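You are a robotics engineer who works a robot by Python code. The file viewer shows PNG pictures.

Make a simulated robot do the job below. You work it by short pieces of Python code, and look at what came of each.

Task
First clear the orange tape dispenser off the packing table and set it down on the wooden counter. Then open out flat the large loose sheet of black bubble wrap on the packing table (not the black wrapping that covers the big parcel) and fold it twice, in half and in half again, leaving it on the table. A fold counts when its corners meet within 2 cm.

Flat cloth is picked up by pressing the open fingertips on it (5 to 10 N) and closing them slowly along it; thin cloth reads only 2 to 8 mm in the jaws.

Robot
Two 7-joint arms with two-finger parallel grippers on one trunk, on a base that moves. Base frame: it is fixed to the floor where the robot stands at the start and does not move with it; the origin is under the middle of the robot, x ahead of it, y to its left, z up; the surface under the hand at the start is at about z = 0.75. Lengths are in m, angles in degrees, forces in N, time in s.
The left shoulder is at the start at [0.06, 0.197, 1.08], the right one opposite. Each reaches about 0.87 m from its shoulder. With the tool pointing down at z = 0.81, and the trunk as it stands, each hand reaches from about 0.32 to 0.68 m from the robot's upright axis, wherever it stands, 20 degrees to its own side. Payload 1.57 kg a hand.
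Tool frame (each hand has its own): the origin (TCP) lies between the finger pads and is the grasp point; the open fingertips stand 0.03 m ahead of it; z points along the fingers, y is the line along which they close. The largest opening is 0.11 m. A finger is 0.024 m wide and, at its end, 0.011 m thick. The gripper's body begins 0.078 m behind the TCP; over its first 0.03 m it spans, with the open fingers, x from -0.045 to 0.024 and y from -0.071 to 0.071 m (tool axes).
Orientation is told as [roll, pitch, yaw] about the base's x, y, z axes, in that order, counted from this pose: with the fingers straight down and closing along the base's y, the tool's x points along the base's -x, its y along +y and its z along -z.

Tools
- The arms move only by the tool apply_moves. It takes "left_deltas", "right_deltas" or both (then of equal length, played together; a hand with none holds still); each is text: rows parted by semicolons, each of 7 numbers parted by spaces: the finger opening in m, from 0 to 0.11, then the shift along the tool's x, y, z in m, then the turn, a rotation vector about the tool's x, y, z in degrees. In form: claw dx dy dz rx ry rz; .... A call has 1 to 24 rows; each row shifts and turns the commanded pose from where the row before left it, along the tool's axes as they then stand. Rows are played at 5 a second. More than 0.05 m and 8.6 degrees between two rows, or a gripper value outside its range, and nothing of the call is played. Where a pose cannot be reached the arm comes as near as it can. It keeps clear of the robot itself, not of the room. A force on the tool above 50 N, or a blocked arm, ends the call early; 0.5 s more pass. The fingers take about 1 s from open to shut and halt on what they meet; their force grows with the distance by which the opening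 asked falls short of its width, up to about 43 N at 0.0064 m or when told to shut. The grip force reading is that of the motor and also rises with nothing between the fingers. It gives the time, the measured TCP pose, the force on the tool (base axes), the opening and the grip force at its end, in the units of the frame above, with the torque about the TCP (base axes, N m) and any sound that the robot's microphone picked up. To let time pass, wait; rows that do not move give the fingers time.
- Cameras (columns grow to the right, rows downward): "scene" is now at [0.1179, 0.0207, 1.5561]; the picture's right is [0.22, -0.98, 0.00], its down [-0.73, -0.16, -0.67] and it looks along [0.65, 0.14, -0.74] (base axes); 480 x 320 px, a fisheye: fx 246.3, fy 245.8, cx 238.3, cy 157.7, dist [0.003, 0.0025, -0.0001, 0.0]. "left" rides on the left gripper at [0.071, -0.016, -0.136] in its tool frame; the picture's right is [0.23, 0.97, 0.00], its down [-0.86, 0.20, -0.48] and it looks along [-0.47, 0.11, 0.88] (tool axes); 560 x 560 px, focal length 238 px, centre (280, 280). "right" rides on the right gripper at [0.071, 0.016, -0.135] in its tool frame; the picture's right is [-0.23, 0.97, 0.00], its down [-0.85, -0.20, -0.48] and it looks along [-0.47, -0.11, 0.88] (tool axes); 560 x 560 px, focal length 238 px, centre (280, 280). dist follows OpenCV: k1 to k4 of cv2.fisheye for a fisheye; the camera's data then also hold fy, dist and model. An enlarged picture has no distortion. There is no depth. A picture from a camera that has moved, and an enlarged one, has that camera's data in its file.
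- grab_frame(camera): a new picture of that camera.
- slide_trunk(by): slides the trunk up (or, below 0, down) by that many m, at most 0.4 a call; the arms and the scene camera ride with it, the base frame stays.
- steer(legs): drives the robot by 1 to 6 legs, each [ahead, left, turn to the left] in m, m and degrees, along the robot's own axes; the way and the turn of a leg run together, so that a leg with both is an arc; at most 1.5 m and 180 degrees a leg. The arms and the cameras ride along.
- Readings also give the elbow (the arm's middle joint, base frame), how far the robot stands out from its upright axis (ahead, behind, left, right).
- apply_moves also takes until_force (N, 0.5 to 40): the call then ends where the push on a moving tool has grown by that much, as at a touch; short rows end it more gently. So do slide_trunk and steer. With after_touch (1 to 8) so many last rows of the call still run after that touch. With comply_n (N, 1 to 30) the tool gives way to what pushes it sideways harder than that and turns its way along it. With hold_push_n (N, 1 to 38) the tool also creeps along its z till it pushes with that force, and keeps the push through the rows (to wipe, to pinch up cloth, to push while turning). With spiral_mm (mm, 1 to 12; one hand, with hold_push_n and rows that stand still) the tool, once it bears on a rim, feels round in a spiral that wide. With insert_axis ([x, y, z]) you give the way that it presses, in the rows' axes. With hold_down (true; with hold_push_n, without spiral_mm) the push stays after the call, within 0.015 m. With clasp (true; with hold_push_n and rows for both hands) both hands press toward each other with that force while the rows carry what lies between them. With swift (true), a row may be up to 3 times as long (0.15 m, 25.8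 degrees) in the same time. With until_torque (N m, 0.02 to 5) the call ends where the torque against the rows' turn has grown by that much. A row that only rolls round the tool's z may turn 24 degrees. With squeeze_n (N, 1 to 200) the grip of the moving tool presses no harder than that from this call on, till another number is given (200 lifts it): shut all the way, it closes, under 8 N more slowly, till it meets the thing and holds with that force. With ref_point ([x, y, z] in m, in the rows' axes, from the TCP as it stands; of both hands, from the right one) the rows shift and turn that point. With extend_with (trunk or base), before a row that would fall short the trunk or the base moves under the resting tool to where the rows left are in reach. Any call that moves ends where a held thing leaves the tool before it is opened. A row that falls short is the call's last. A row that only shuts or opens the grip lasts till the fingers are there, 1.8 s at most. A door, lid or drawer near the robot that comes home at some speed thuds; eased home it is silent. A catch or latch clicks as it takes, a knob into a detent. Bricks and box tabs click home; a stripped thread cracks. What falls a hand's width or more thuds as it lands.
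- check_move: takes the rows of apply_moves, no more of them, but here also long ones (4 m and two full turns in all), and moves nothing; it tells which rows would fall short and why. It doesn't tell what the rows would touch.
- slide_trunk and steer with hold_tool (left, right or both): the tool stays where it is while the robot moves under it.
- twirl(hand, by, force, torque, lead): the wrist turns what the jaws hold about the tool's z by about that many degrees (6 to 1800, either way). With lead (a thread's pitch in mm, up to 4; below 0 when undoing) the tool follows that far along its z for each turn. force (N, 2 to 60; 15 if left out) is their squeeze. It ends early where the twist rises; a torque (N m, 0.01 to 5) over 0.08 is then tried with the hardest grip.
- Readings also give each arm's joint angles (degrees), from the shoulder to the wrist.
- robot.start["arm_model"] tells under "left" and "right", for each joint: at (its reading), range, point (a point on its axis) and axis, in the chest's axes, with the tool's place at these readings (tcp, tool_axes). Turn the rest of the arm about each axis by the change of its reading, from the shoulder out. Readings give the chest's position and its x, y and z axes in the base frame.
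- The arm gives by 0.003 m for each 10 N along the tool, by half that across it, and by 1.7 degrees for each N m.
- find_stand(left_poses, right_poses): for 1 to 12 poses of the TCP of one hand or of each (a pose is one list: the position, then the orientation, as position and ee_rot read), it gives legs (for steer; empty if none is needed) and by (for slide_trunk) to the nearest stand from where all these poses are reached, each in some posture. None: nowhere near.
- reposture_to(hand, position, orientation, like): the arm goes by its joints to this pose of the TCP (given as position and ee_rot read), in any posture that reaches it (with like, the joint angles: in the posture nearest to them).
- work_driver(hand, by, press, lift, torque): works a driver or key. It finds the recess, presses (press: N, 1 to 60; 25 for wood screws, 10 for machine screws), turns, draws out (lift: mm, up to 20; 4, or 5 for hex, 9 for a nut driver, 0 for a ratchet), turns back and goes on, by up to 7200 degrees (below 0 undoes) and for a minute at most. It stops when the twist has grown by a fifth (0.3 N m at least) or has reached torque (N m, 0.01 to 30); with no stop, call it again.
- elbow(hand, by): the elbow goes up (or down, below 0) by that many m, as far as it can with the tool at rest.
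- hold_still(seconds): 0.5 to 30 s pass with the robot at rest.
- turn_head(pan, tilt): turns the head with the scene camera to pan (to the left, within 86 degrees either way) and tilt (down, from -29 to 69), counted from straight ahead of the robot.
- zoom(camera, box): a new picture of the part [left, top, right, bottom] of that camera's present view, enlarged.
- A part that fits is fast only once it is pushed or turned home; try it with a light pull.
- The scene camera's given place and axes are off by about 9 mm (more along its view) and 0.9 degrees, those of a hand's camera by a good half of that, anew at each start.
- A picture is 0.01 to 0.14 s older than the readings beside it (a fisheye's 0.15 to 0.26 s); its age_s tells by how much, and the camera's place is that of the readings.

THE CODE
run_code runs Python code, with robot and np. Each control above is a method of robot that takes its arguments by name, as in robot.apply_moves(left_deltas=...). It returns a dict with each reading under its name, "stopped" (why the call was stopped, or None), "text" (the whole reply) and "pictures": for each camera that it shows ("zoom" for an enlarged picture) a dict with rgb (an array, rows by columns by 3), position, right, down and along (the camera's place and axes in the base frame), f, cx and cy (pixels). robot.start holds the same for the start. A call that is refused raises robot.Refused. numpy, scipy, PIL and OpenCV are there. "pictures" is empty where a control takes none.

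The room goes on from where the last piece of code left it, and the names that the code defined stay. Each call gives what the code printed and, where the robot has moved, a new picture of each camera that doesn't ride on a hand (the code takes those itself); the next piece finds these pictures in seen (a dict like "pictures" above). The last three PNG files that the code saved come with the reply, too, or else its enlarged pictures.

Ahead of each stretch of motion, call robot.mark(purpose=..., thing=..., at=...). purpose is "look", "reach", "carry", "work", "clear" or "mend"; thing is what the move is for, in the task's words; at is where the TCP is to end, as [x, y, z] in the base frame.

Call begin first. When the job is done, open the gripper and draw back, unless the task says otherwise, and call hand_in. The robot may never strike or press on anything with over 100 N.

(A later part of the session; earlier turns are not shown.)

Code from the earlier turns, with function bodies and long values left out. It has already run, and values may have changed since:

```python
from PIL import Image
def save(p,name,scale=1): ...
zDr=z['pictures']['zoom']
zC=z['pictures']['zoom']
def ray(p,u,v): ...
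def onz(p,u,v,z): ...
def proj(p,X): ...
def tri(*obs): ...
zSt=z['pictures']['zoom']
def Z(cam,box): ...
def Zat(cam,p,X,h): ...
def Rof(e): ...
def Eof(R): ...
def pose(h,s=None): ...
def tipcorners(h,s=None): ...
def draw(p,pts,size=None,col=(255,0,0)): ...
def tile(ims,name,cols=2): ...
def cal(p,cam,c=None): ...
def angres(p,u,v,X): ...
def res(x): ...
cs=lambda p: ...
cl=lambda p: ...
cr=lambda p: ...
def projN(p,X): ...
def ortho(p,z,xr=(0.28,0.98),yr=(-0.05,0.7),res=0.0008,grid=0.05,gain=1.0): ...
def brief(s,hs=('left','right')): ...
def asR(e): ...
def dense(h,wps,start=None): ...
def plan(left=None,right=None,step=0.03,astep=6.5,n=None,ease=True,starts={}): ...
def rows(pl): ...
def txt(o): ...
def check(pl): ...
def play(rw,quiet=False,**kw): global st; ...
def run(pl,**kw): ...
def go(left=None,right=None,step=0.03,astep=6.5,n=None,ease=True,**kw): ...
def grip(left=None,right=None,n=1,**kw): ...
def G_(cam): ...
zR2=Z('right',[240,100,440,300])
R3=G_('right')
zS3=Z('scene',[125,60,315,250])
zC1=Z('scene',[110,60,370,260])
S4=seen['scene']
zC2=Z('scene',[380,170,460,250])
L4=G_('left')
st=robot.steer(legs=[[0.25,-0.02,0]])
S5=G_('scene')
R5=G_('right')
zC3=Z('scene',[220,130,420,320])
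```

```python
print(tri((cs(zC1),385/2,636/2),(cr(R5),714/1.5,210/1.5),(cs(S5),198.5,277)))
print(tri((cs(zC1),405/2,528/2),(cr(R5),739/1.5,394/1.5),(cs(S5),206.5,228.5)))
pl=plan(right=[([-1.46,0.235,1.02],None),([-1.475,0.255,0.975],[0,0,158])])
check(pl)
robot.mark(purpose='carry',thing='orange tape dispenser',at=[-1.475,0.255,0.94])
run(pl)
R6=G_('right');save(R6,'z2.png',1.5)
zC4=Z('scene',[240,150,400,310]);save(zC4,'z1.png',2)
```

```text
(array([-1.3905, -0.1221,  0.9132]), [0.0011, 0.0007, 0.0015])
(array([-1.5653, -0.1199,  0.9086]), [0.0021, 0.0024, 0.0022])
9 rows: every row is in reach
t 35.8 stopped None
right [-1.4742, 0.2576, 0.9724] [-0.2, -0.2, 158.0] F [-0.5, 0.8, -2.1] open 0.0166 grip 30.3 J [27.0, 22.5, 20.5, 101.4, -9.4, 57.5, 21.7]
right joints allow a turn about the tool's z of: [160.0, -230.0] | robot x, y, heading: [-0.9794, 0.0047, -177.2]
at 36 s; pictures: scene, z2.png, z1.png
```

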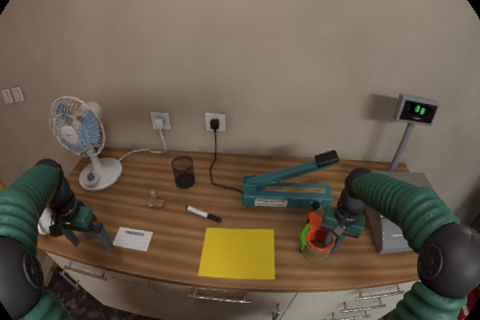

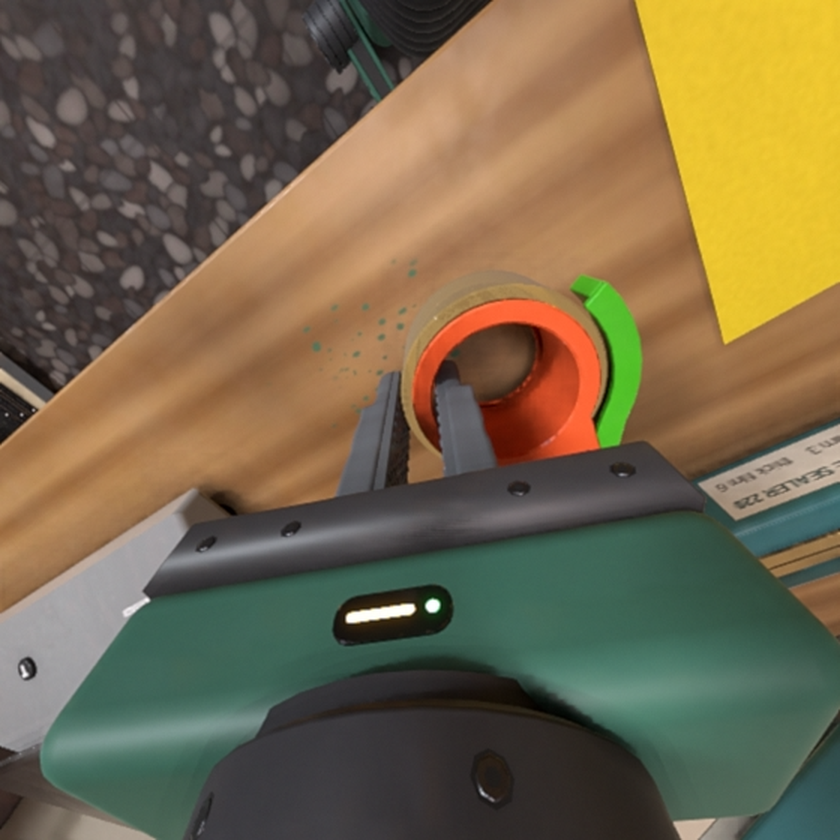

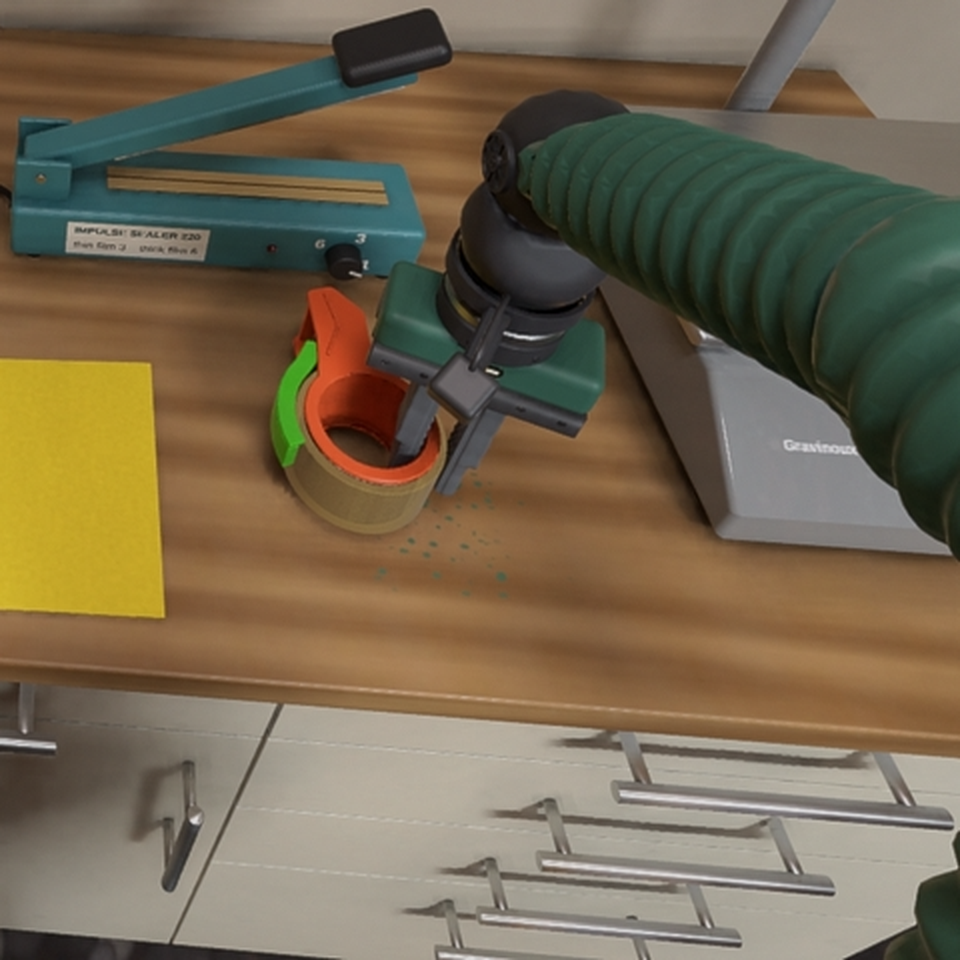

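```python
robot.mark(purpose='carry',thing='orange tape dispenser',at=[-1.474,0.257,0.963])
play({'right':[[0,0,0,0.003,0,0,0]]*8},until_force=3)
```

```text
t 38.0 stopped stopped in row 8 (right hand): the force on the tool changed by as much as was asked; the commanded pose now lies on the row's line, as far along as the tool got
right [-1.4754, 0.2559, 0.9529] [-0.1, -0.1, 158.1] F [0.2, -1.2, -1.3] open 0.0166 grip 30.0 J [26.3, 24.5, 19.9, 102.4, -10.2, 54.6, 22.4]
right joints allow a turn about the tool's z of: [180.0, -230.0] | robot x, y, heading: [-0.9794, 0.0047, -177.2] | stopped in row 8 (right hand): the force on the tool changed by as much as was asked; the commanded pose now lies on the row's line, as far along as the tool got
at 38 s; pictures: scene
```

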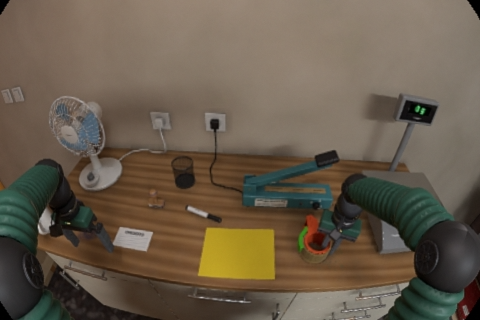

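```python
p,R=pose('right')
robot.mark(purpose='clear',thing='orange tape dispenser',at=[-1.33,0.24,1.08])
grip(right=0.04,quiet=True)
pl=plan(right=[(p+[0,0,0.055],None,0.04),([-1.43,0.255,1.06],[0,0,165],0.06),([-1.32,0.24,1.08],[0,0,-177],0.08)])
run(pl)
zC5=Z('scene',[240,150,400,310]);save(zC5,'z1.png',2)
```

```text
t 42.0 stopped None
right [-1.3198, 0.2388, 1.078] [0.4, 0.2, -177.4] F [-0.1, -0.7, -0.8] open 0.0794 grip 0.1 J [32.5, -12.9, 17.4, 121.5, 4.5, 71.2, -16.9]
right joints allow a turn about the tool's z of: [110.0, -160.0] | robot x, y, heading: [-0.9794, 0.0047, -177.2]
at 42 s; pictures: scene, z1.png
```

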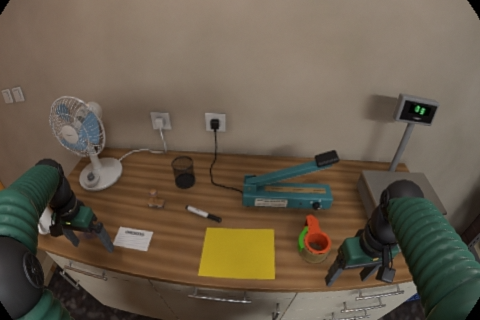

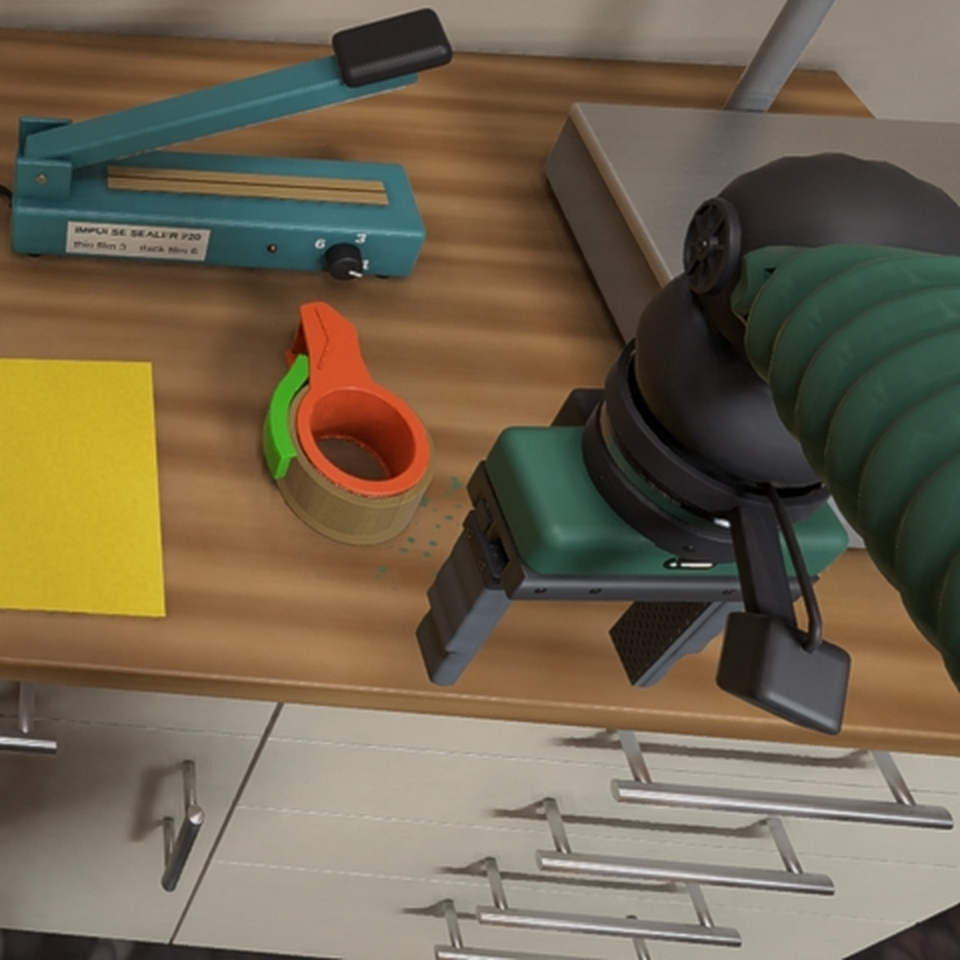

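```python
robot.mark(purpose='reach',thing='black bubble wrap sheet',at=[-0.25,0.40,1.04])
st=robot.steer(legs=[[-0.32,0,0],[0,0,-180]]);brief(st)
S6=G_('scene')
u,v=proj(cs(S6),[0.5,0.35,0.78]);print(u,v)
zS6=Z('scene',[u-55,v-55,u+55,v+55]);save(zS6,'z1.png',2)
zB=Z('scene',[100,140,300,320]);save(zB,'z2.png',2)
```

```text
t 51.3 stopped None
left [-0.2665, 0.4519, 1.038] [-0.1, 0.1, 4.1] F [0.6, 0.6, -0.3] open 0.1101 grip 0.1 J [26.7, 15.7, -3.6, 97.0, 1.1, 67.3, -30.6]
right [-0.3166, -0.2106, 1.0785] [0.5, 0.1, 4.1] F [0.3, 0.3, -0.1] open 0.0794 grip 0.1 J [32.5, -12.9, 17.4, 121.5, 4.5, 71.2, -16.9]
robot x, y, heading: [-0.6634, 0.0166, 4.0]
190.51454747345178 150.51425513191248
at 51 s; pictures: scene, z1.png, z2.png
```

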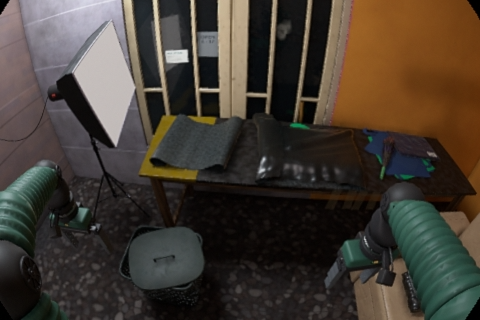

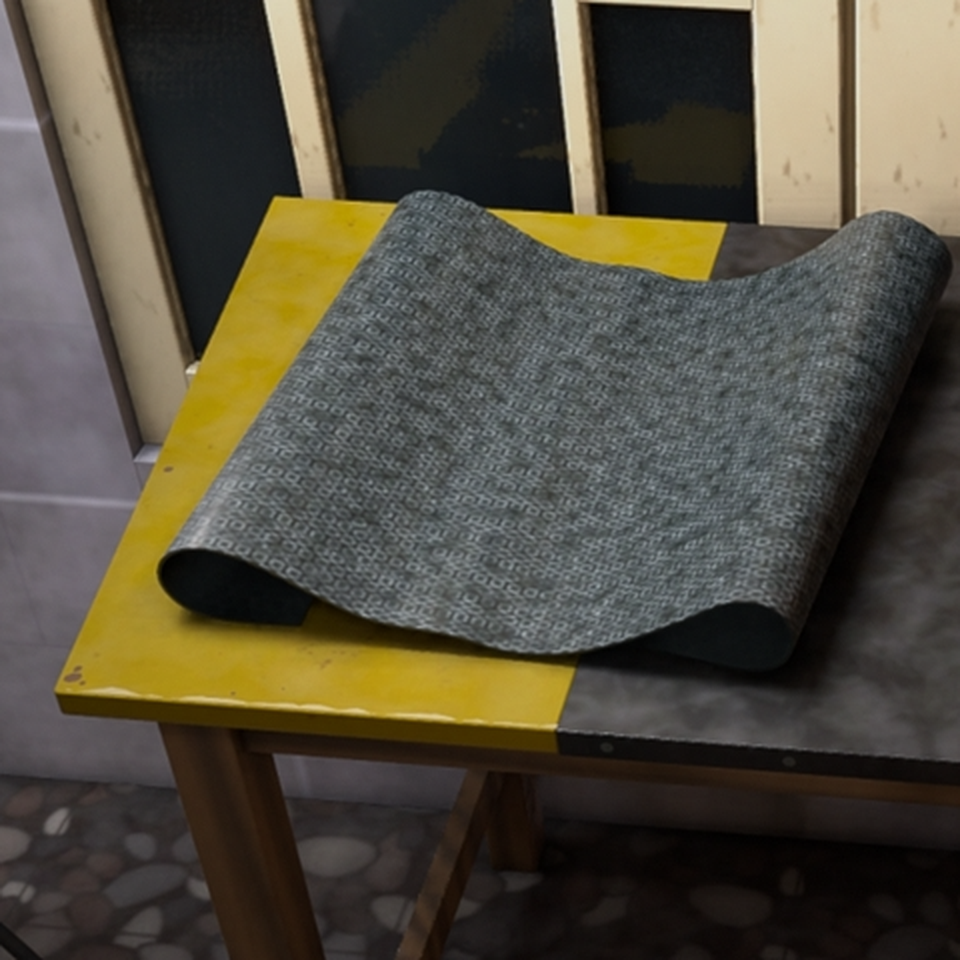

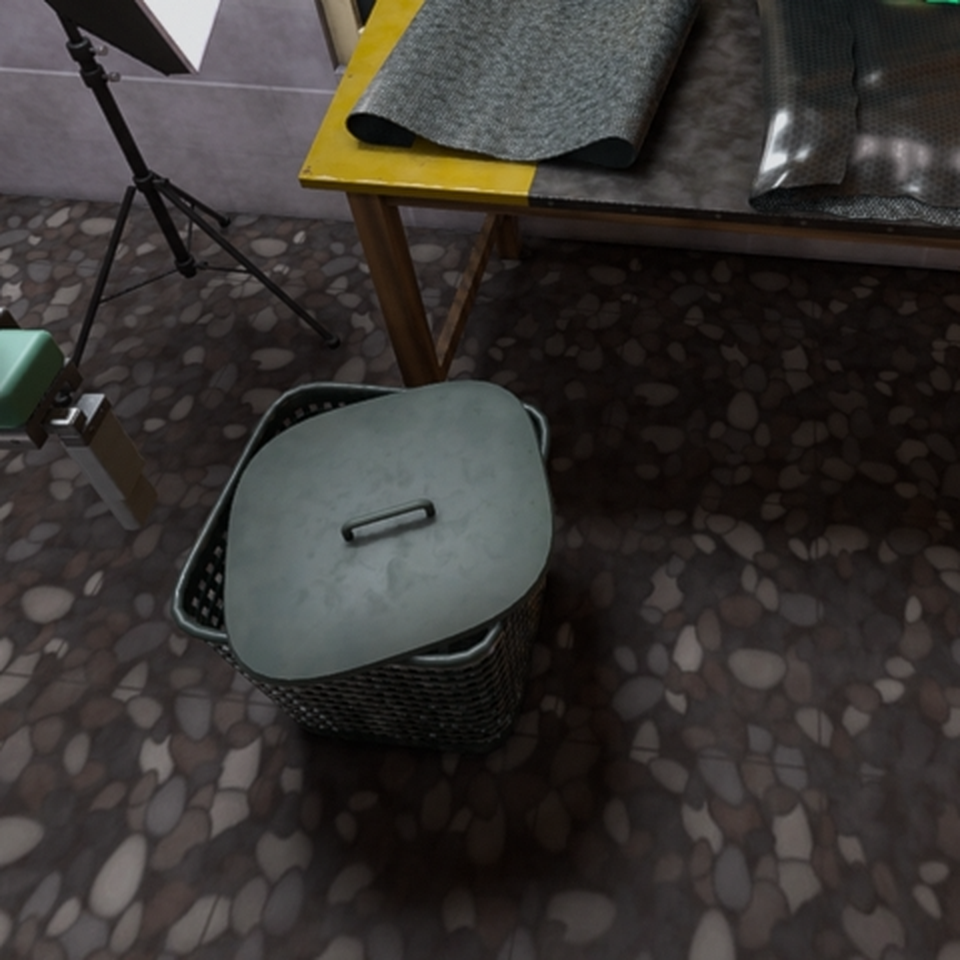

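```python
zN1=Z('scene',[148,140,188,180]);zN2=Z('scene',[196,146,236,186]);zF1=Z('scene',[162,104,202,144]);zF2=Z('scene',[208,104,248,144])
def gam(p,g=1.6,size=None):
    im=Image.fromarray((255*(p['rgb']/255.)**(1/g)).astype('u1'))
    return im.resize((size,size),Image.LANCZOS) if size else im
tile([gam(zF1,size=600),gam(zF2,size=600),gam(zN1,size=600),gam(zN2,size=600)],'z1.png')
for nm,(u,v) in dict(B=(55,692),A=(558,729),C=(725,223),D=(274,197)).items(): print(nm,onz(cs(zS6),u/2,v/2,0.75))
print('left tip',tri((cs(zS6),158/2,573/2),(cs(zS3),147/2,471/2)))
print('right tip',tri((cs(zS6),795/2,640/2),(cs(zS3),572/2,700/2)))
print('left corner',onz(cs(zS6),303/2,624/2,0.752),onz(cs(zS3),243/2,533/2,0.752))
print('far left top',tri((cs(zS6),428/2,190/2),(cs(zS3),458/2,128/2)))
print('far right top',tri((cs(zS6),885/2,210/2),(cs(zS3),795/2,253/2)))
print('far right tip',tri((cs(zS6),951/2,258/2),(cs(zS3),857/2,300/2)))
for u,v in [(575,655),(540,654),(500,650)]: print('mid near',onz(cs(zS6),u/2,v/2,0.754))
for u,v in [(715,281),(680,278),(640,270)]: print('mid far',onz(cs(zS6),u/2,v/2,0.754))
for u,v in [(370,610),(330,585),(415,640)]: print('mid near b',onz(cs(zS3),u/2,v/2,0.754))
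for u,v in [(670,258),(630,242),(700,266)]: print('mid far b',onz(cs(zS3),u/2,v/2,0.754))
print('basket floor',[onz(cs(zB),u/2,v/2,0) for u,v in [(300,728),(490,752),(515,720)]])
for h in (.45,.5,.55): print(h,[onz(cs(zB),u/2,v/2,h)[:2] for u,v in [(552,530),(545,440),(500,630),(460,667),(175,615),(300,385),(480,380)]])
print('handle',tri((cs(zB),345/2,530/2),(cs(zSt),320/1.5,585/1.5)))
```

```text
B [0.3163 0.5942 0.75  ]
A [0.3086 0.2847 0.75  ]
C [0.9201 0.2688 0.75  ]
D [0.9305 0.6556 0.75  ]
left tip (array([0.3912, 0.5517, 0.7862]), [0.002, 0.002])
right tip (array([0.3629, 0.1519, 0.7832]), [0.004, 0.004])
left corner [0.3878 0.4632 0.752 ] [0.389  0.4691 0.752 ]
far left top (array([0.824 , 0.4903, 0.8255]), [0.0058, 0.0058])
far right top (array([0.7999, 0.1362, 0.8374]), [0.0101, 0.0101])
far right tip (array([0.8274, 0.0799, 0.7805]), [0.004, 0.004])
mid near [0.3703 0.2863 0.754 ]
mid near [0.3695 0.308  0.754 ]
mid near [0.3712 0.3335 0.754 ]
mid far [0.8201 0.2628 0.754 ]
mid far [0.8223 0.2912 0.754 ]
mid far [0.8318 0.325  0.754 ]
mid near b [0.3727 0.3375 0.754 ]
mid near b [0.378  0.3779 0.754 ]
mid near b [0.3654 0.2926 0.754 ]
mid far b [0.8254 0.2676 0.754 ]
mid far b [0.8279 0.3115 0.754 ]
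mid far b [0.8284 0.2372 0.754 ]
basket floor [array([-0.0866,  0.6224,  0.    ]), array([-0.0969,  0.332 ,  0.    ]), array([-0.0538,  0.3041, -0.    ])]
0.45 [array([0.0184, 0.2244]), array([0.1411, 0.2566]), array([-0.1022,  0.2629]), array([-0.1436,  0.2988]), array([-0.113 ,  0.6436]), array([0.2012, 0.6229]), array([0.2288, 0.3682])]
0.5 [array([-0.0061,  0.2159]), array([0.1112, 0.2467]), array([-0.1213,  0.2527]), array([-0.1609,  0.287 ]), array([-0.1316,  0.6164]), array([0.1686, 0.5966]), array([0.195 , 0.3532])]
0.55 [array([-0.0306,  0.2073]), array([0.0813, 0.2367]), array([-0.1404,  0.2424]), array([-0.1781,  0.2751]), array([-0.1502,  0.5892]), array([0.136 , 0.5703]), array([0.1611, 0.3383])]
handle (array([-0.0107,  0.4762,  0.4719]), [0.0019, 0.0019])
at 51 s; pictures: z1.png
```

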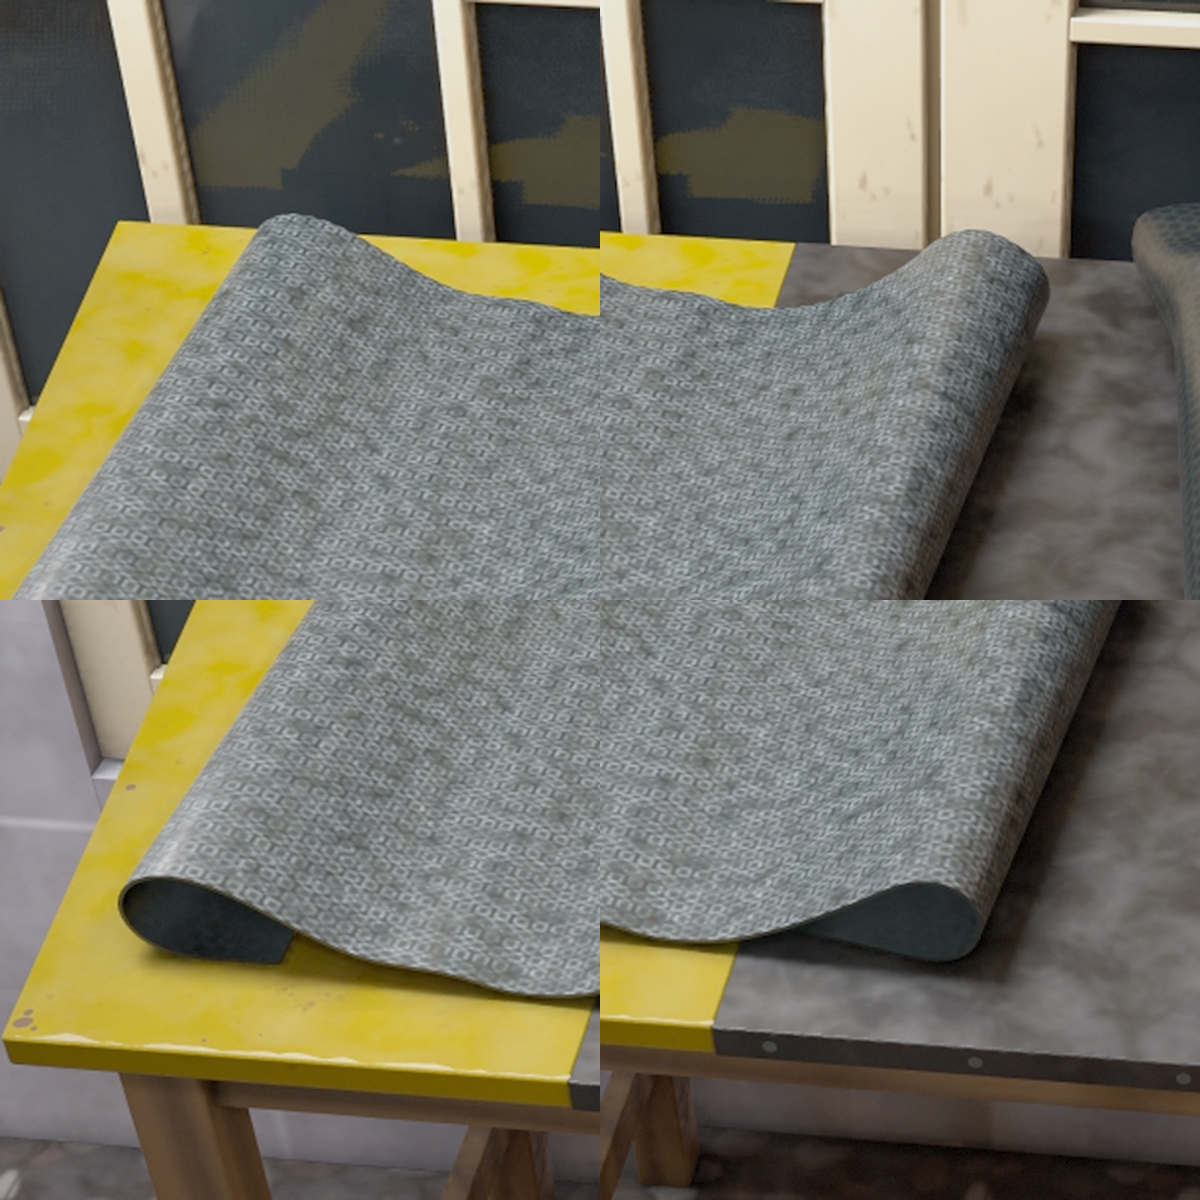

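```python
import time, os
print(os.cpu_count())
def onplane(p,u,v,P0,n):
    o,d=ray(p,u,v);return o+d*((np.array(P0)-o)@n)/(d@n)
# vertical plane through the near edge
Pa=np.array([0.390,0.552,0]);Pb=np.array([0.360,0.152,0]);t=(Pa-Pb)/np.linalg.norm(Pa-Pb);nrm=np.array([t[1],-t[0],0])
e1=[(283,363),(240,361),(200,357),(160,343),(130,322),(119,302),(126,284),(150,277),(180,278),(215,290),(260,313),(310,338),(370,360),(430,376),(490,391),(550,397),(600,395)]
e2=[(0,323),(50,336),(100,342),(150,337),(200,325),(250,304),(290,288),(325,282),(355,288),(375,305),(381,328),(372,350),(350,361),(320,361),(280,354),(240,343),(200,330)]
E1=np.array([onplane(cs(zN1),u*.8,v*.8,Pa,nrm) for u,v in e1]);E2=np.array([onplane(cs(zN2),u*.8,v*.8,Pa,nrm) for u,v in e2])
print(E1);print(E2)
E=np.r_[E1[:-1],E2[1:]]
s=np.r_[0,np.cumsum(np.linalg.norm(np.diff(E,axis=0),axis=1))];print(s)
print('flap corner earlier',tri((cr(zDr),680/1.5,237/1.5),(cr(R3),768/1.6,197/1.6),(cr(zR2),866*.56,150*.56)))
gam(R3,2.2,1100).save('z1.png');gam(zDr,2.2,900).save('z2.png')
zP=Z('scene',[245,100,375,230]);gam(zP,1.5,960).save('z3.png')
```

```text
2
[[0.3832 0.4611 0.7556]
 [0.3851 0.4864 0.7537]
 [0.3868 0.5097 0.7535]
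 [0.3885 0.5314 0.7609]
 [0.3895 0.5459 0.7742]
 [0.3898 0.549  0.7881]
 [0.3892 0.5418 0.8018]
 [0.3881 0.5266 0.8086]
 [0.3868 0.5092 0.81  ]
 [0.3854 0.4906 0.804 ]
 [0.3837 0.4677 0.7908]
 [0.3817 0.4419 0.7763]
 [0.3793 0.4096 0.7647]
 [0.3768 0.3765 0.7575]
 [0.3743 0.3433 0.751 ]
 [0.3718 0.3093 0.7513]
 [0.3696 0.2806 0.7567]]
[[0.3757 0.3614 0.7583]
 [0.3736 0.3337 0.7525]
 [0.3715 0.3055 0.752 ]
 [0.3694 0.2767 0.7596]
 [0.3672 0.2479 0.7722]
 [0.365  0.2192 0.7911]
 [0.3634 0.1968 0.8052]
 [0.3619 0.1777 0.8119]
 [0.3607 0.1617 0.8099]
 [0.3599 0.1513 0.7994]
 [0.3597 0.1484 0.7836]
 [0.3601 0.1537 0.7672]
 [0.3611 0.166  0.7575]
 [0.3623 0.1826 0.7551]
 [0.3639 0.2046 0.7572]
 [0.3656 0.2265 0.7622]
 [0.3672 0.2482 0.7686]]
[0.     0.0254 0.0488 0.0718 0.0915 0.1058 0.1212 0.1379 0.1554 0.175
 0.2015 0.2311 0.2655 0.2995 0.3334 0.3675 0.3921 0.4204 0.4503 0.4818
 0.5162 0.5428 0.5631 0.5792 0.594  0.61   0.6273 0.643  0.6598 0.682
 0.7045 0.7272]
flap corner earlier (array([0.3919, 0.2789, 0.8029]), [0.002, 0.0018, 0.0027])
at 51 s; pictures: z1.png, z2.png, z3.png
```

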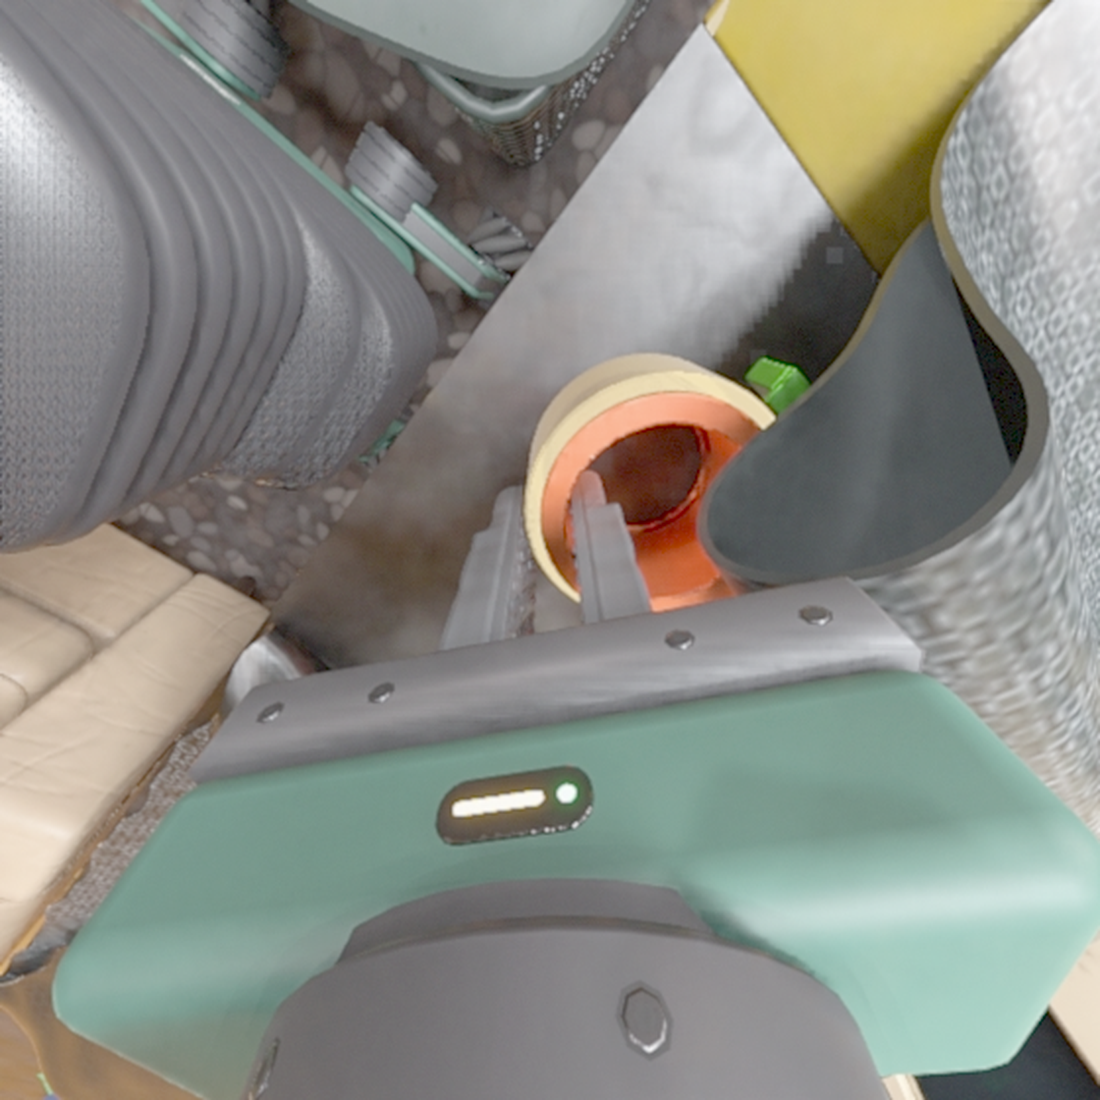

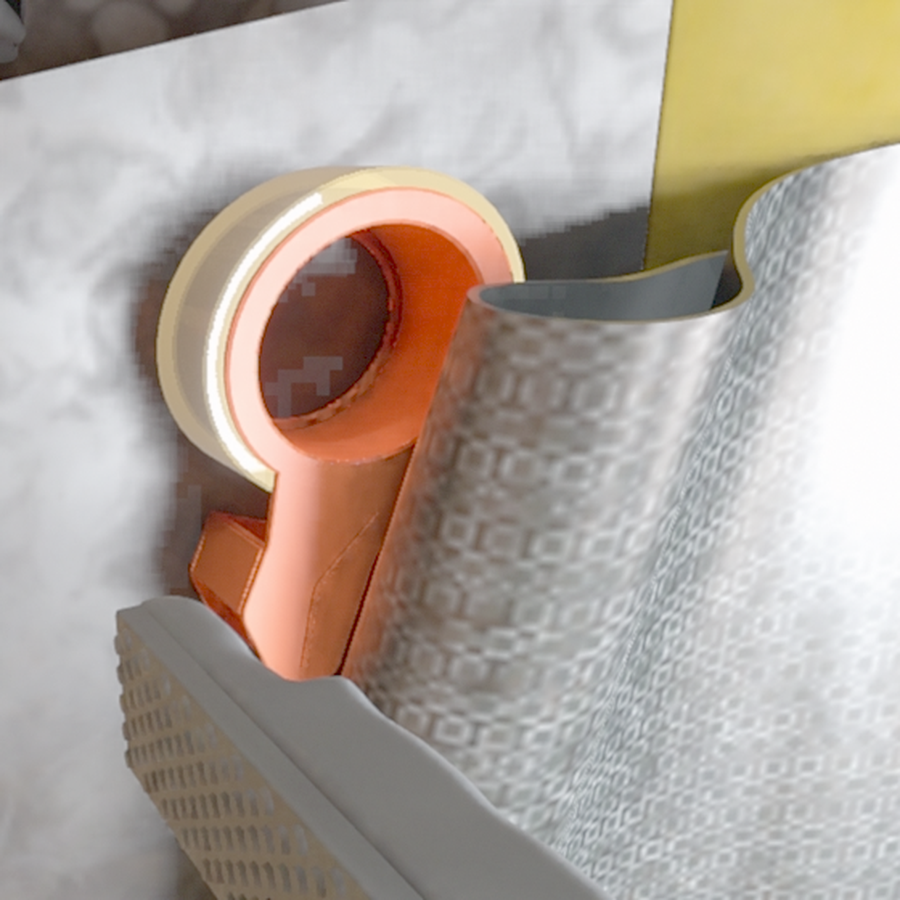

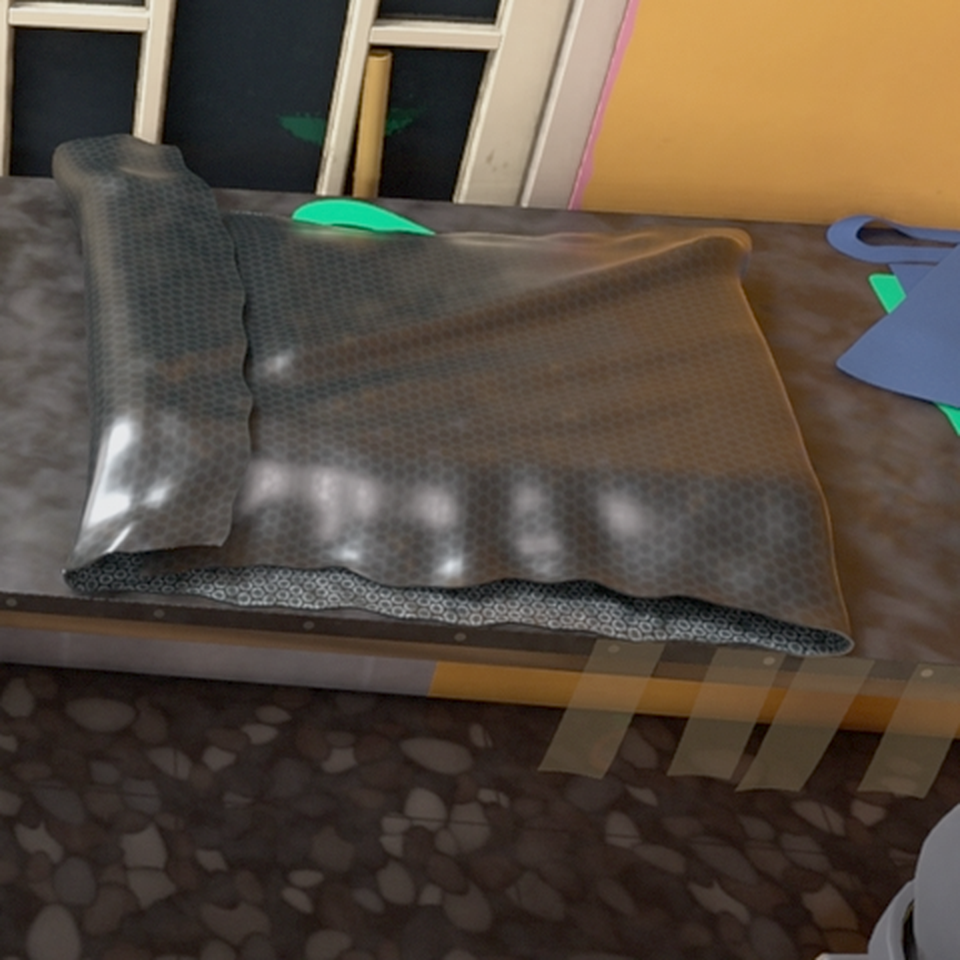

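```python
import shutil,importlib.util,scipy,sys
print([(c,shutil.which(c)) for c in ('gcc','cc','g++','clang')],[(m,bool(importlib.util.find_spec(m))) for m in ('numba','matplotlib')],scipy.__version__,np.__version__,sys.version)
print('wall',[onz(cs(zB),u/2,v/2,0) for u,v in [(20,196),(300,214),(600,244),(900,262)]])
print('tripod',[onz(cs(zB),u/2,v/2,0) for u,v in [(335,343),(225,220)]])
zS7=zS3
for u,v in [(742,873),(800,780),(850,660),(880,560),(920,400),(935,320)]: print('parcel foot',onz(cs(zS3),u/2,v/2,0.755))
print('parcel flap corner',onz(cs(zP),222/2,545/2,0.80),onz(cs(zP),65/2,577/2,0.77))
```

```text
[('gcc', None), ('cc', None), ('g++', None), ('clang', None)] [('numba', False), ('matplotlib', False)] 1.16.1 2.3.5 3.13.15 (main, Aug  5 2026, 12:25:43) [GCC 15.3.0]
wall [array([0.9703, 1.7579, 0.    ]), array([0.9636, 1.0506, 0.    ]), array([0.9224, 0.3133, 0.    ]), array([ 0.9204, -0.3861,  0.    ])]
tripod [array([0.5999, 0.8273, 0.    ]), array([0.9299, 1.2209, 0.    ])]
parcel foot [ 0.3087 -0.0015  0.755 ]
parcel foot [ 0.3886 -0.0168  0.755 ]
parcel foot [ 0.4949 -0.0212  0.755 ]
parcel foot [ 0.5901 -0.0166  0.755 ]
parcel foot [ 0.7628 -0.0016  0.755 ]
parcel foot [0.8602 0.0113 0.755 ]
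parcel flap corner [ 0.3089 -0.1137  0.8   ] [ 0.2978 -0.002   0.77  ]
at 51 s; pictures: none, as the robot has not moved
```

```python
src=r'''
import numpy as np, scipy.sparse as sp
from scipy.spatial import cKDTree
from scipy.spatial.transform import Rotation as Rot
from PIL import Image, ImageDraw
def cross(a,b):
    return np.stack([a[:,1]*b[:,2]-a[:,2]*b[:,1],a[:,2]*b[:,0]-a[:,0]*b[:,2],a[:,0]*b[:,1]-a[:,1]*b[:,0]],1)
def dot(a,b): return np.einsum('ij,ij->i',a,b)
class Cloth:
    # units: areal mass 1, g=9.81 ; u along depth (x), v along length (y)
    def __init__(s,nu=15,nv=24,W=0.455,L=0.72,Lb=0.044,K=150.,mu=0.6,mus=0.5,alt=True,h=0.004):
        s.nu,s.nv,s.W,s.L,s.mu,s.mus,s.h=nu,nv,W,L,mu,mus,h
        U,V=np.meshgrid(np.linspace(0,W,nu+1),np.linspace(0,L,nv+1),indexing='ij')
        s.UV=np.c_[U.ravel(),V.ravel()];N=s.N=len(s.UV);I=np.arange(N).reshape(nu+1,nv+1);s.I=I;T=[]
        for i in range(nu):
            for j in range(nv):
                a,b,c,d=I[i,j],I[i+1,j],I[i+1,j+1],I[i,j+1]
                T+=[(a,b,d),(b,c,d)] if (alt and (i+j)%2) else [(a,b,c),(a,c,d)]
        s.T=np.array(T);E={}
        for t in T:
            for k in range(3): E.setdefault(tuple(sorted((t[k],t[(k+1)%3]))),[]).append(t[(k+2)%3])
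        s.E=np.array(list(E));s.l0=np.linalg.norm(s.UV[s.E[:,0]]-s.UV[s.E[:,1]],axis=1)
        A=W*L/len(T);s.m=np.bincount(s.T.ravel(),minlength=N)*A/3;s.m0=2*A;s.mi=np.maximum(s.m,s.m0*0.8)
        ne=len(s.E);s.D=sp.csr_matrix((np.r_[np.ones(ne),-np.ones(ne)],(np.r_[np.arange(ne),np.arange(ne)],np.r_[s.E[:,0],s.E[:,1]])),(ne,N));s.Dt=s.D.T.tocsr()
        def cot(a,b): return a@b/abs(a[0]*b[1]-a[1]*b[0])
        r=[];c=[];v=[];P=s.UV
        for (a,b),o in E.items():
            if len(o)<2: continue
            e0=P[b]-P[a];c01=cot(e0,P[o[0]]-P[a]);c02=cot(e0,P[o[1]]-P[a]);c03=cot(-e0,P[o[0]]-P[b]);c04=cot(-e0,P[o[1]]-P[b])
            Kv=np.array([c03+c04,c01+c02,-c01-c03,-c02-c04]);ix=[a,b,o[0],o[1]]
            for i in range(4):
                for j in range(4): r.append(ix[i]);c.append(ix[j]);v.append(Kv[i]*Kv[j]/(2*A))
        s.Q=sp.csr_matrix((v,(r,c)),(N,N))*(9.81*Lb**3)
        s.k=K*9.81;s.kc=s.k*0.12
        s.dt=0.75*2/np.sqrt((5.5*s.k+abs(s.Q).sum(1).max()+4*s.kc)/s.m0*1.25)
        s.X=np.c_[s.UV,np.full(N,0.752)];s.V=np.zeros((N,3));s.ta=np.zeros((N,3));s.grips={};s.sph={};s.keys=np.zeros(0,int);s.sg=np.zeros(0);s.tt=np.zeros((0,3));s.table=True;s.damp=6.
        s.TC=s.UV[s.T].mean(1);s.cell=W/nu
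    def broad(s):
        X=s.X;C=X[s.T].mean(1)
        M=cKDTree(X).sparse_distance_matrix(cKDTree(C),s.cell*0.8+0.008,output_type='ndarray')
        vi,ti=M['i'],M['j'];ok=np.linalg.norm(s.UV[vi]-s.TC[ti],axis=1)>s.cell*1.25
        vi,ti=vi[ok],ti[ok];d,n,b=s.geo(vi,s.T[ti]);ok=(abs(d)<s.h+0.007)&(b.min(1)>-0.25)
        vi,ti,d=vi[ok],ti[ok],d[ok];key=vi*10000+ti;o=np.argsort(key);vi,ti,d,key=vi[o],ti[o],d[o],key[o]
        sg=np.sign(d);tt=np.zeros((len(key),3))
        if len(s.keys) and len(key):
            p=np.minimum(np.searchsorted(s.keys,key),len(s.keys)-1);f=s.keys[p]==key
            k2=f&s.act[p];sg[k2]=s.sg[p[k2]];tt[f]=s.tt[p[f]]
        s.keys,s.sg,s.tt,s.vi,s.tv=key,sg,tt,vi,s.T[ti];s.act=np.zeros(len(key),bool)
    def geo(s,vi,tv):
        X=s.X;a=X[tv[:,0]];e1=X[tv[:,1]]-a;e2=X[tv[:,2]]-a;p=X[vi]-a
        n=cross(e1,e2);n2=dot(n,n);q=cross(p,n)
        b1=-dot(q,e2)/n2;b2=dot(q,e1)/n2;n=n/np.sqrt(n2)[:,None]
        return dot(p,n),n,np.stack([1-b1-b2,b1,b2],1)
    def step(s):
        X,V,dt=s.X,s.V,s.dt
        e=s.D@X;l=np.sqrt(dot(e,e));e/=l[:,None]
        F=-(s.Dt@(e*(s.k*(l-s.l0+0.25*dt*dot(s.D@V,e)))[:,None]))-s.Q@(X+0.5*dt*V)
        F[:,2]-=9.81*s.m
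        dz=0.752-X[:,2];dx=X[:,0]-0.31+0.004;dy=0.604+0.1*(X[:,0]-0.31)-X[:,1]
        pen=np.minimum(dz,np.minimum(dx,dy)) if s.table else dz
        c=np.where((pen>0)&(dz<0.03))[0];ta=np.zeros_like(X)
        if len(c):
            n=np.zeros((len(c),3));n[:,2]=1
            if s.table:
                n[pen[c]==dx[c]]=[-1,0,0];n[pen[c]==dy[c]]=[0,1,0]
            vn=dot(V[c],n);fn=np.maximum(s.kc*(pen[c]-2*dt*vn),0);t=s.ta[c]+(V[c]-vn[:,None]*n)*dt
            t*=np.minimum(1,s.mu*fn/(s.kc*np.sqrt(dot(t,t))+1e-15))[:,None];ta[c]=t;F[c]+=fn[:,None]*n-s.kc*t
        s.ta=ta
        if len(s.keys):
            d,n,b=s.geo(s.vi,s.tv);d=d*s.sg;s.act=(d<s.h)&(b.min(1)>-0.04)&(d>-0.006);a=np.where(s.act)[0];tt=np.zeros_like(s.tt)
            if len(a):
                n=n[a]*s.sg[a,None];b=b[a];vi=s.vi[a];tv=s.tv[a];cnt=np.bincount(vi,minlength=s.N)[vi];kc=s.kc*0.7/np.maximum(1,cnt/2)
                vr=V[vi]-np.einsum('ij,ijk->ik',b,V[tv]);vn=dot(vr,n);fn=np.maximum(kc*(s.h-d[a]-2*dt*vn),0)
                t=s.tt[a]+vr*dt;t-=dot(t,n)[:,None]*n;t*=np.minimum(1,s.mus*fn/(kc*np.sqrt(dot(t,t))+1e-15))[:,None];tt[a]=t
                f=fn[:,None]*n-kc[:,None]*t;ix=np.r_[vi,tv.ravel()];ff=np.r_[f,-(b[:,:,None]*f[:,None,:]).reshape(-1,3)]
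                for k in range(3): F[:,k]+=np.bincount(ix,ff[:,k],s.N)
            s.tt=tt
        for (c0,r0) in s.sph.values():
            q=X-c0;dq=np.sqrt(dot(q,q));c=np.where(dq<r0)[0]
            if len(c): F[c]+=q[c]/dq[c,None]*(s.kc*(r0-dq[c]))[:,None]
        V+=F/s.mi[:,None]*dt;V*=1-s.damp*dt
        for g in s.grips.values(): V[g['ix']]=g['v']
        X+=V*dt
    def grab(s,name,ix,p,R,flat=None):
        ix=np.array(ix);loc=(s.X[ix]-p)@R
        s.grips[name]=dict(ix=ix,loc=loc if flat is None else flat,v=np.zeros((len(ix),3)))
    def run(s,T,**paths):
        nb=25;n=max(1,int(T/s.dt/nb))
        for i in range(n):
            for k,f in paths.items():
                p,R=f((i+1)/n)
                if k in s.grips:
                    g=s.grips[k];v=(p+g['loc']@R.T-s.X[g['ix']])/(nb*s.dt);g['v']=v*np.minimum(1,0.6/(np.linalg.norm(v,axis=1)+1e-9))[:,None]
                else: s.sph[k]=(p,R)
            s.broad()
            for j in range(nb): s.step()
        for g in s.grips.values(): g['v']=g['v']*0
    def corners(s): I=s.I;return s.X[[I[0,0],I[0,-1],I[-1,0],I[-1,-1]]]
    def view(s,az=20,el=30,size=400,c=(0.45,0.35,0.82),sc=1.0):
        a,e=np.radians([az,el]);f=np.array([np.cos(a)*np.cos(e),np.sin(a)*np.cos(e),-np.sin(e)]);r=np.array([np.sin(a),-np.cos(a),0]);d=np.cross(f,r)
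        P=lambda X:np.stack([(X-c)@r,(X-c)@d],-1)*size/0.9*sc+size/2
        im=Image.new('RGB',(size,size),(255,255,255));D=ImageDraw.Draw(im)
        D.polygon([tuple(p) for p in P(np.array([[.31,0,.75],[.31,.6,.75],[.93,.66,.75],[.93,0,.75]]))],fill=(235,225,170))
        T=s.X[s.T];n=cross(T[:,1]-T[:,0],T[:,2]-T[:,0]);n/=np.linalg.norm(n,axis=1)[:,None]
        for i in np.argsort(-(T.mean(1)@f)):
            g=0.45+0.55*abs(n[i]@np.array([-.3,.3,.9]));col=np.array([150,170,230]) if n[i]@f<0 else np.array([230,150,140])
            D.polygon([tuple(p) for p in P(T[i])],fill=tuple((col*g).astype(int)),outline=tuple((col*g*.85).astype(int)))
        for g in s.grips.values():
            for p in P(s.X[g['ix']]): D.ellipse([p[0]-2,p[1]-2,p[0]+2,p[1]+2],fill=(0,160,0))
        for p in P(s.corners()): D.ellipse([p[0]-2,p[1]-2,p[0]+2,p[1]+2],fill=(255,0,0))
        return im
'''
open('cl.py','w').write(src)
import importlib,copy
sys.path.insert(0,os.getcwd())
import cl as CL;importlib.reload(CL)
def folded1(c,x0=0.32,y0=0.0,r=0.025,extra=0.006):
    # u=0 (near edge, held) on top, u=W (far edge) below
    s=c.W-c.UV[:,0];Ls=(c.W-np.pi*r)/2-extra
    x=np.where(s<Ls,s,np.where(s<Ls+np.pi*r,Ls+r*np.sin((s-Ls)/r),Ls-(s-Ls-np.pi*r)))
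    z=np.where(s<Ls,0,np.where(s<Ls+np.pi*r,r-r*np.cos((s-Ls)/r),2*r))
    c.X=np.c_[x0+x,y0+c.UV[:,1],0.752+z]
c=CL.Cloth();print(c.dt);folded1(c);t0=time.time();c.run(1.5);print(time.time()-t0,c.corners(),c.X[:,2].max(),c.X[:,0].max(),abs(c.V).max())
print(c.X[c.I[:,8]])
tile([c.view(20,30,500),c.view(90,0,500,sc=2)],'z1.png')
```

```text
0.0004293003520416982
4.38496470451355 [[0.2905 0.0005 0.7514]
 [0.2906 0.6458 0.6464]
 [0.3203 0.0002 0.7519]
 [0.3223 0.6454 0.6402]] 0.7589062135070928 0.5326139515325248 0.0152880648980439
[[0.2904 0.2405 0.7513]
 [0.3204 0.2405 0.7559]
 [0.3507 0.2405 0.7559]
 [0.381  0.2405 0.7559]
 [0.4114 0.2405 0.7559]
 [0.4417 0.2405 0.7559]
 [0.472  0.2405 0.7559]
 [0.5024 0.2405 0.7558]
 [0.5325 0.2405 0.752 ]
 [0.5021 0.2404 0.7519]
 [0.4718 0.2404 0.7519]
 [0.4415 0.2404 0.7519]
 [0.4111 0.2403 0.7519]
 [0.3808 0.2403 0.7519]
 [0.3505 0.2403 0.7519]
 [0.3201 0.2402 0.7519]]
at 51 s; pictures: z1.png
```

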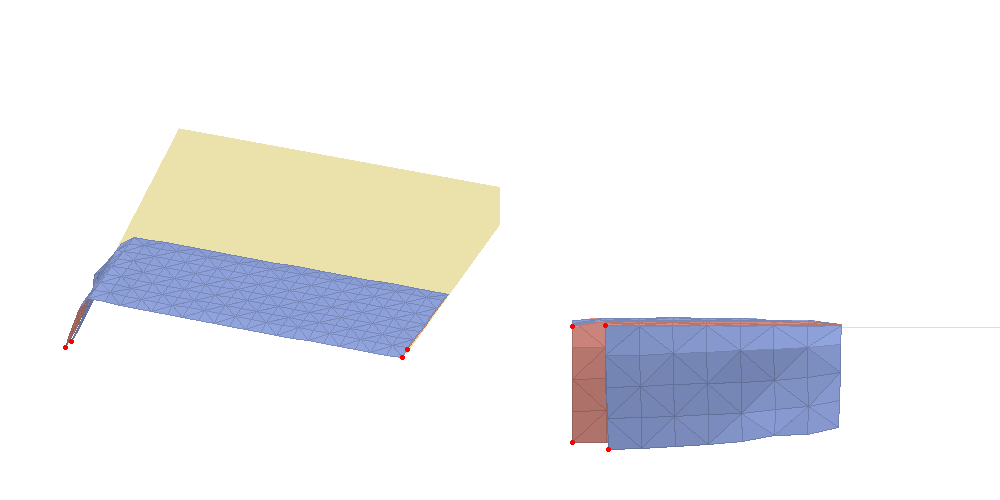

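```python
src2=src.replace("s.k=K*9.81;","s.H=np.array([[a,b,o[0],o[1]] for (a,b),o in E.items() if len(o)==2]);s.kb=9.81*Lb**3*((P[s.H[:,0]]-P[s.H[:,1]])**2).sum(1)/(2*A);s.Hi=s.H.T.ravel();s.th=None\n        s.k=K*9.81;")
src2=src2.replace("-s.Q@(X+0.5*dt*V)","""
        H=s.H;x0=X[H[:,0]];e=X[H[:,1]]-x0;a=X[H[:,2]]-x0;b=X[H[:,3]]-x0;n1=cross(e,a);n2=cross(b,e);e2=dot(e,e);el=np.sqrt(e2)
        th=np.arctan2(dot(cross(n1,n2),e)/el,dot(n1,n2))
        if s.th is None: s.th=th
        th=s.th+(th-s.th+np.pi)%(2*np.pi)-np.pi;M=s.kb*(th+0.5*(th-s.th))*el;s.th=th
        f2=n1*(M/dot(n1,n1))[:,None];f3=n2*(M/dot(n2,n2))[:,None];f1=-f2*(dot(a,e)/e2)[:,None]-f3*(dot(b,e)/e2)[:,None];ff=np.concatenate([-f1-f2-f3,f1,f2,f3])
        for k in range(3): F[:,k]+=np.bincount(s.Hi,ff[:,k],s.N)""")
open('cl.py','w').write(src2);importlib.reload(CL)
ims=[]
for Lb in (0.044,0.05):
    c=CL.Cloth(Lb=Lb);folded1(c);t0=time.time();c.run(1.5);print(time.time()-t0,c.corners(),c.X[:,2].max(),c.X[:,0].max(),abs(c.V).max())
    print(c.X[c.I[:,8]][:,[0,2]].T)
    ims+=[c.view(20,30,450),c.view(90,0,450,sc=2)]
tile(ims,'z1.png')
```

```text
Traceback (most recent call last):
  File "code27", line 10, in <module>
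    open('cl.py','w').write(src2);importlib.reload(CL)
                                  ~~~~~~~~~~~~~~~~^^^^
ImportError: module cl not in sys.modules
at 51 s; pictures: none, as the robot has not moved
```

```python
import types
def load(t):
    m=types.ModuleType('clm');exec(t,m.__dict__);return m
CL=load(src2)
ims=[]
for Lb in (0.044,0.05):
    c=CL.Cloth(Lb=Lb);folded1(c);t0=time.time();c.run(1.5);print(time.time()-t0,c.corners(),c.X[:,2].max(),c.X[:,0].max(),abs(c.V).max())
    print(c.X[c.I[:,8]][:,[0,2]].T)
    ims+=[c.view(20,30,450),c.view(90,0,450,sc=2)]
tile(ims,'z1.png')
```

```text
3.563903331756592 [[ 0.3131 -0.0002  0.7559]
 [ 0.3126  0.7082  0.7028]
 [ 0.3204  0.      0.752 ]
 [ 0.3208  0.6855  0.6671]] 0.7907374095236123 0.5326525446659407 0.005725405408326084
[[0.3117 0.3421 0.3724 0.4027 0.4328 0.4606 0.4875 0.5176 0.5306 0.5019
  0.4716 0.4412 0.4109 0.3806 0.3502 0.3199]
 [0.7559 0.7559 0.7558 0.7561 0.7601 0.7723 0.7864 0.789  0.7617 0.7522
  0.7519 0.752  0.7519 0.7519 0.7519 0.7519]]
4.042264223098755 [[ 0.3156  0.0002  0.756 ]
 [ 0.3141  0.7159  0.7226]
 [ 0.3205 -0.0002  0.752 ]
 [ 0.3211  0.6909  0.6727]] 0.7990413510853625 0.5325907420554719 0.006918322024223069
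[[0.3144 0.3447 0.375  0.4053 0.4343 0.4608 0.4878 0.518  0.5289 0.5017
  0.4714 0.4411 0.4107 0.3804 0.3501 0.3197]
 [0.7559 0.7559 0.7558 0.7578 0.7664 0.7813 0.7951 0.7937 0.7655 0.7524
  0.7518 0.752  0.7519 0.7519 0.7519 0.7519]]
at 51 s; pictures: z1.png
```

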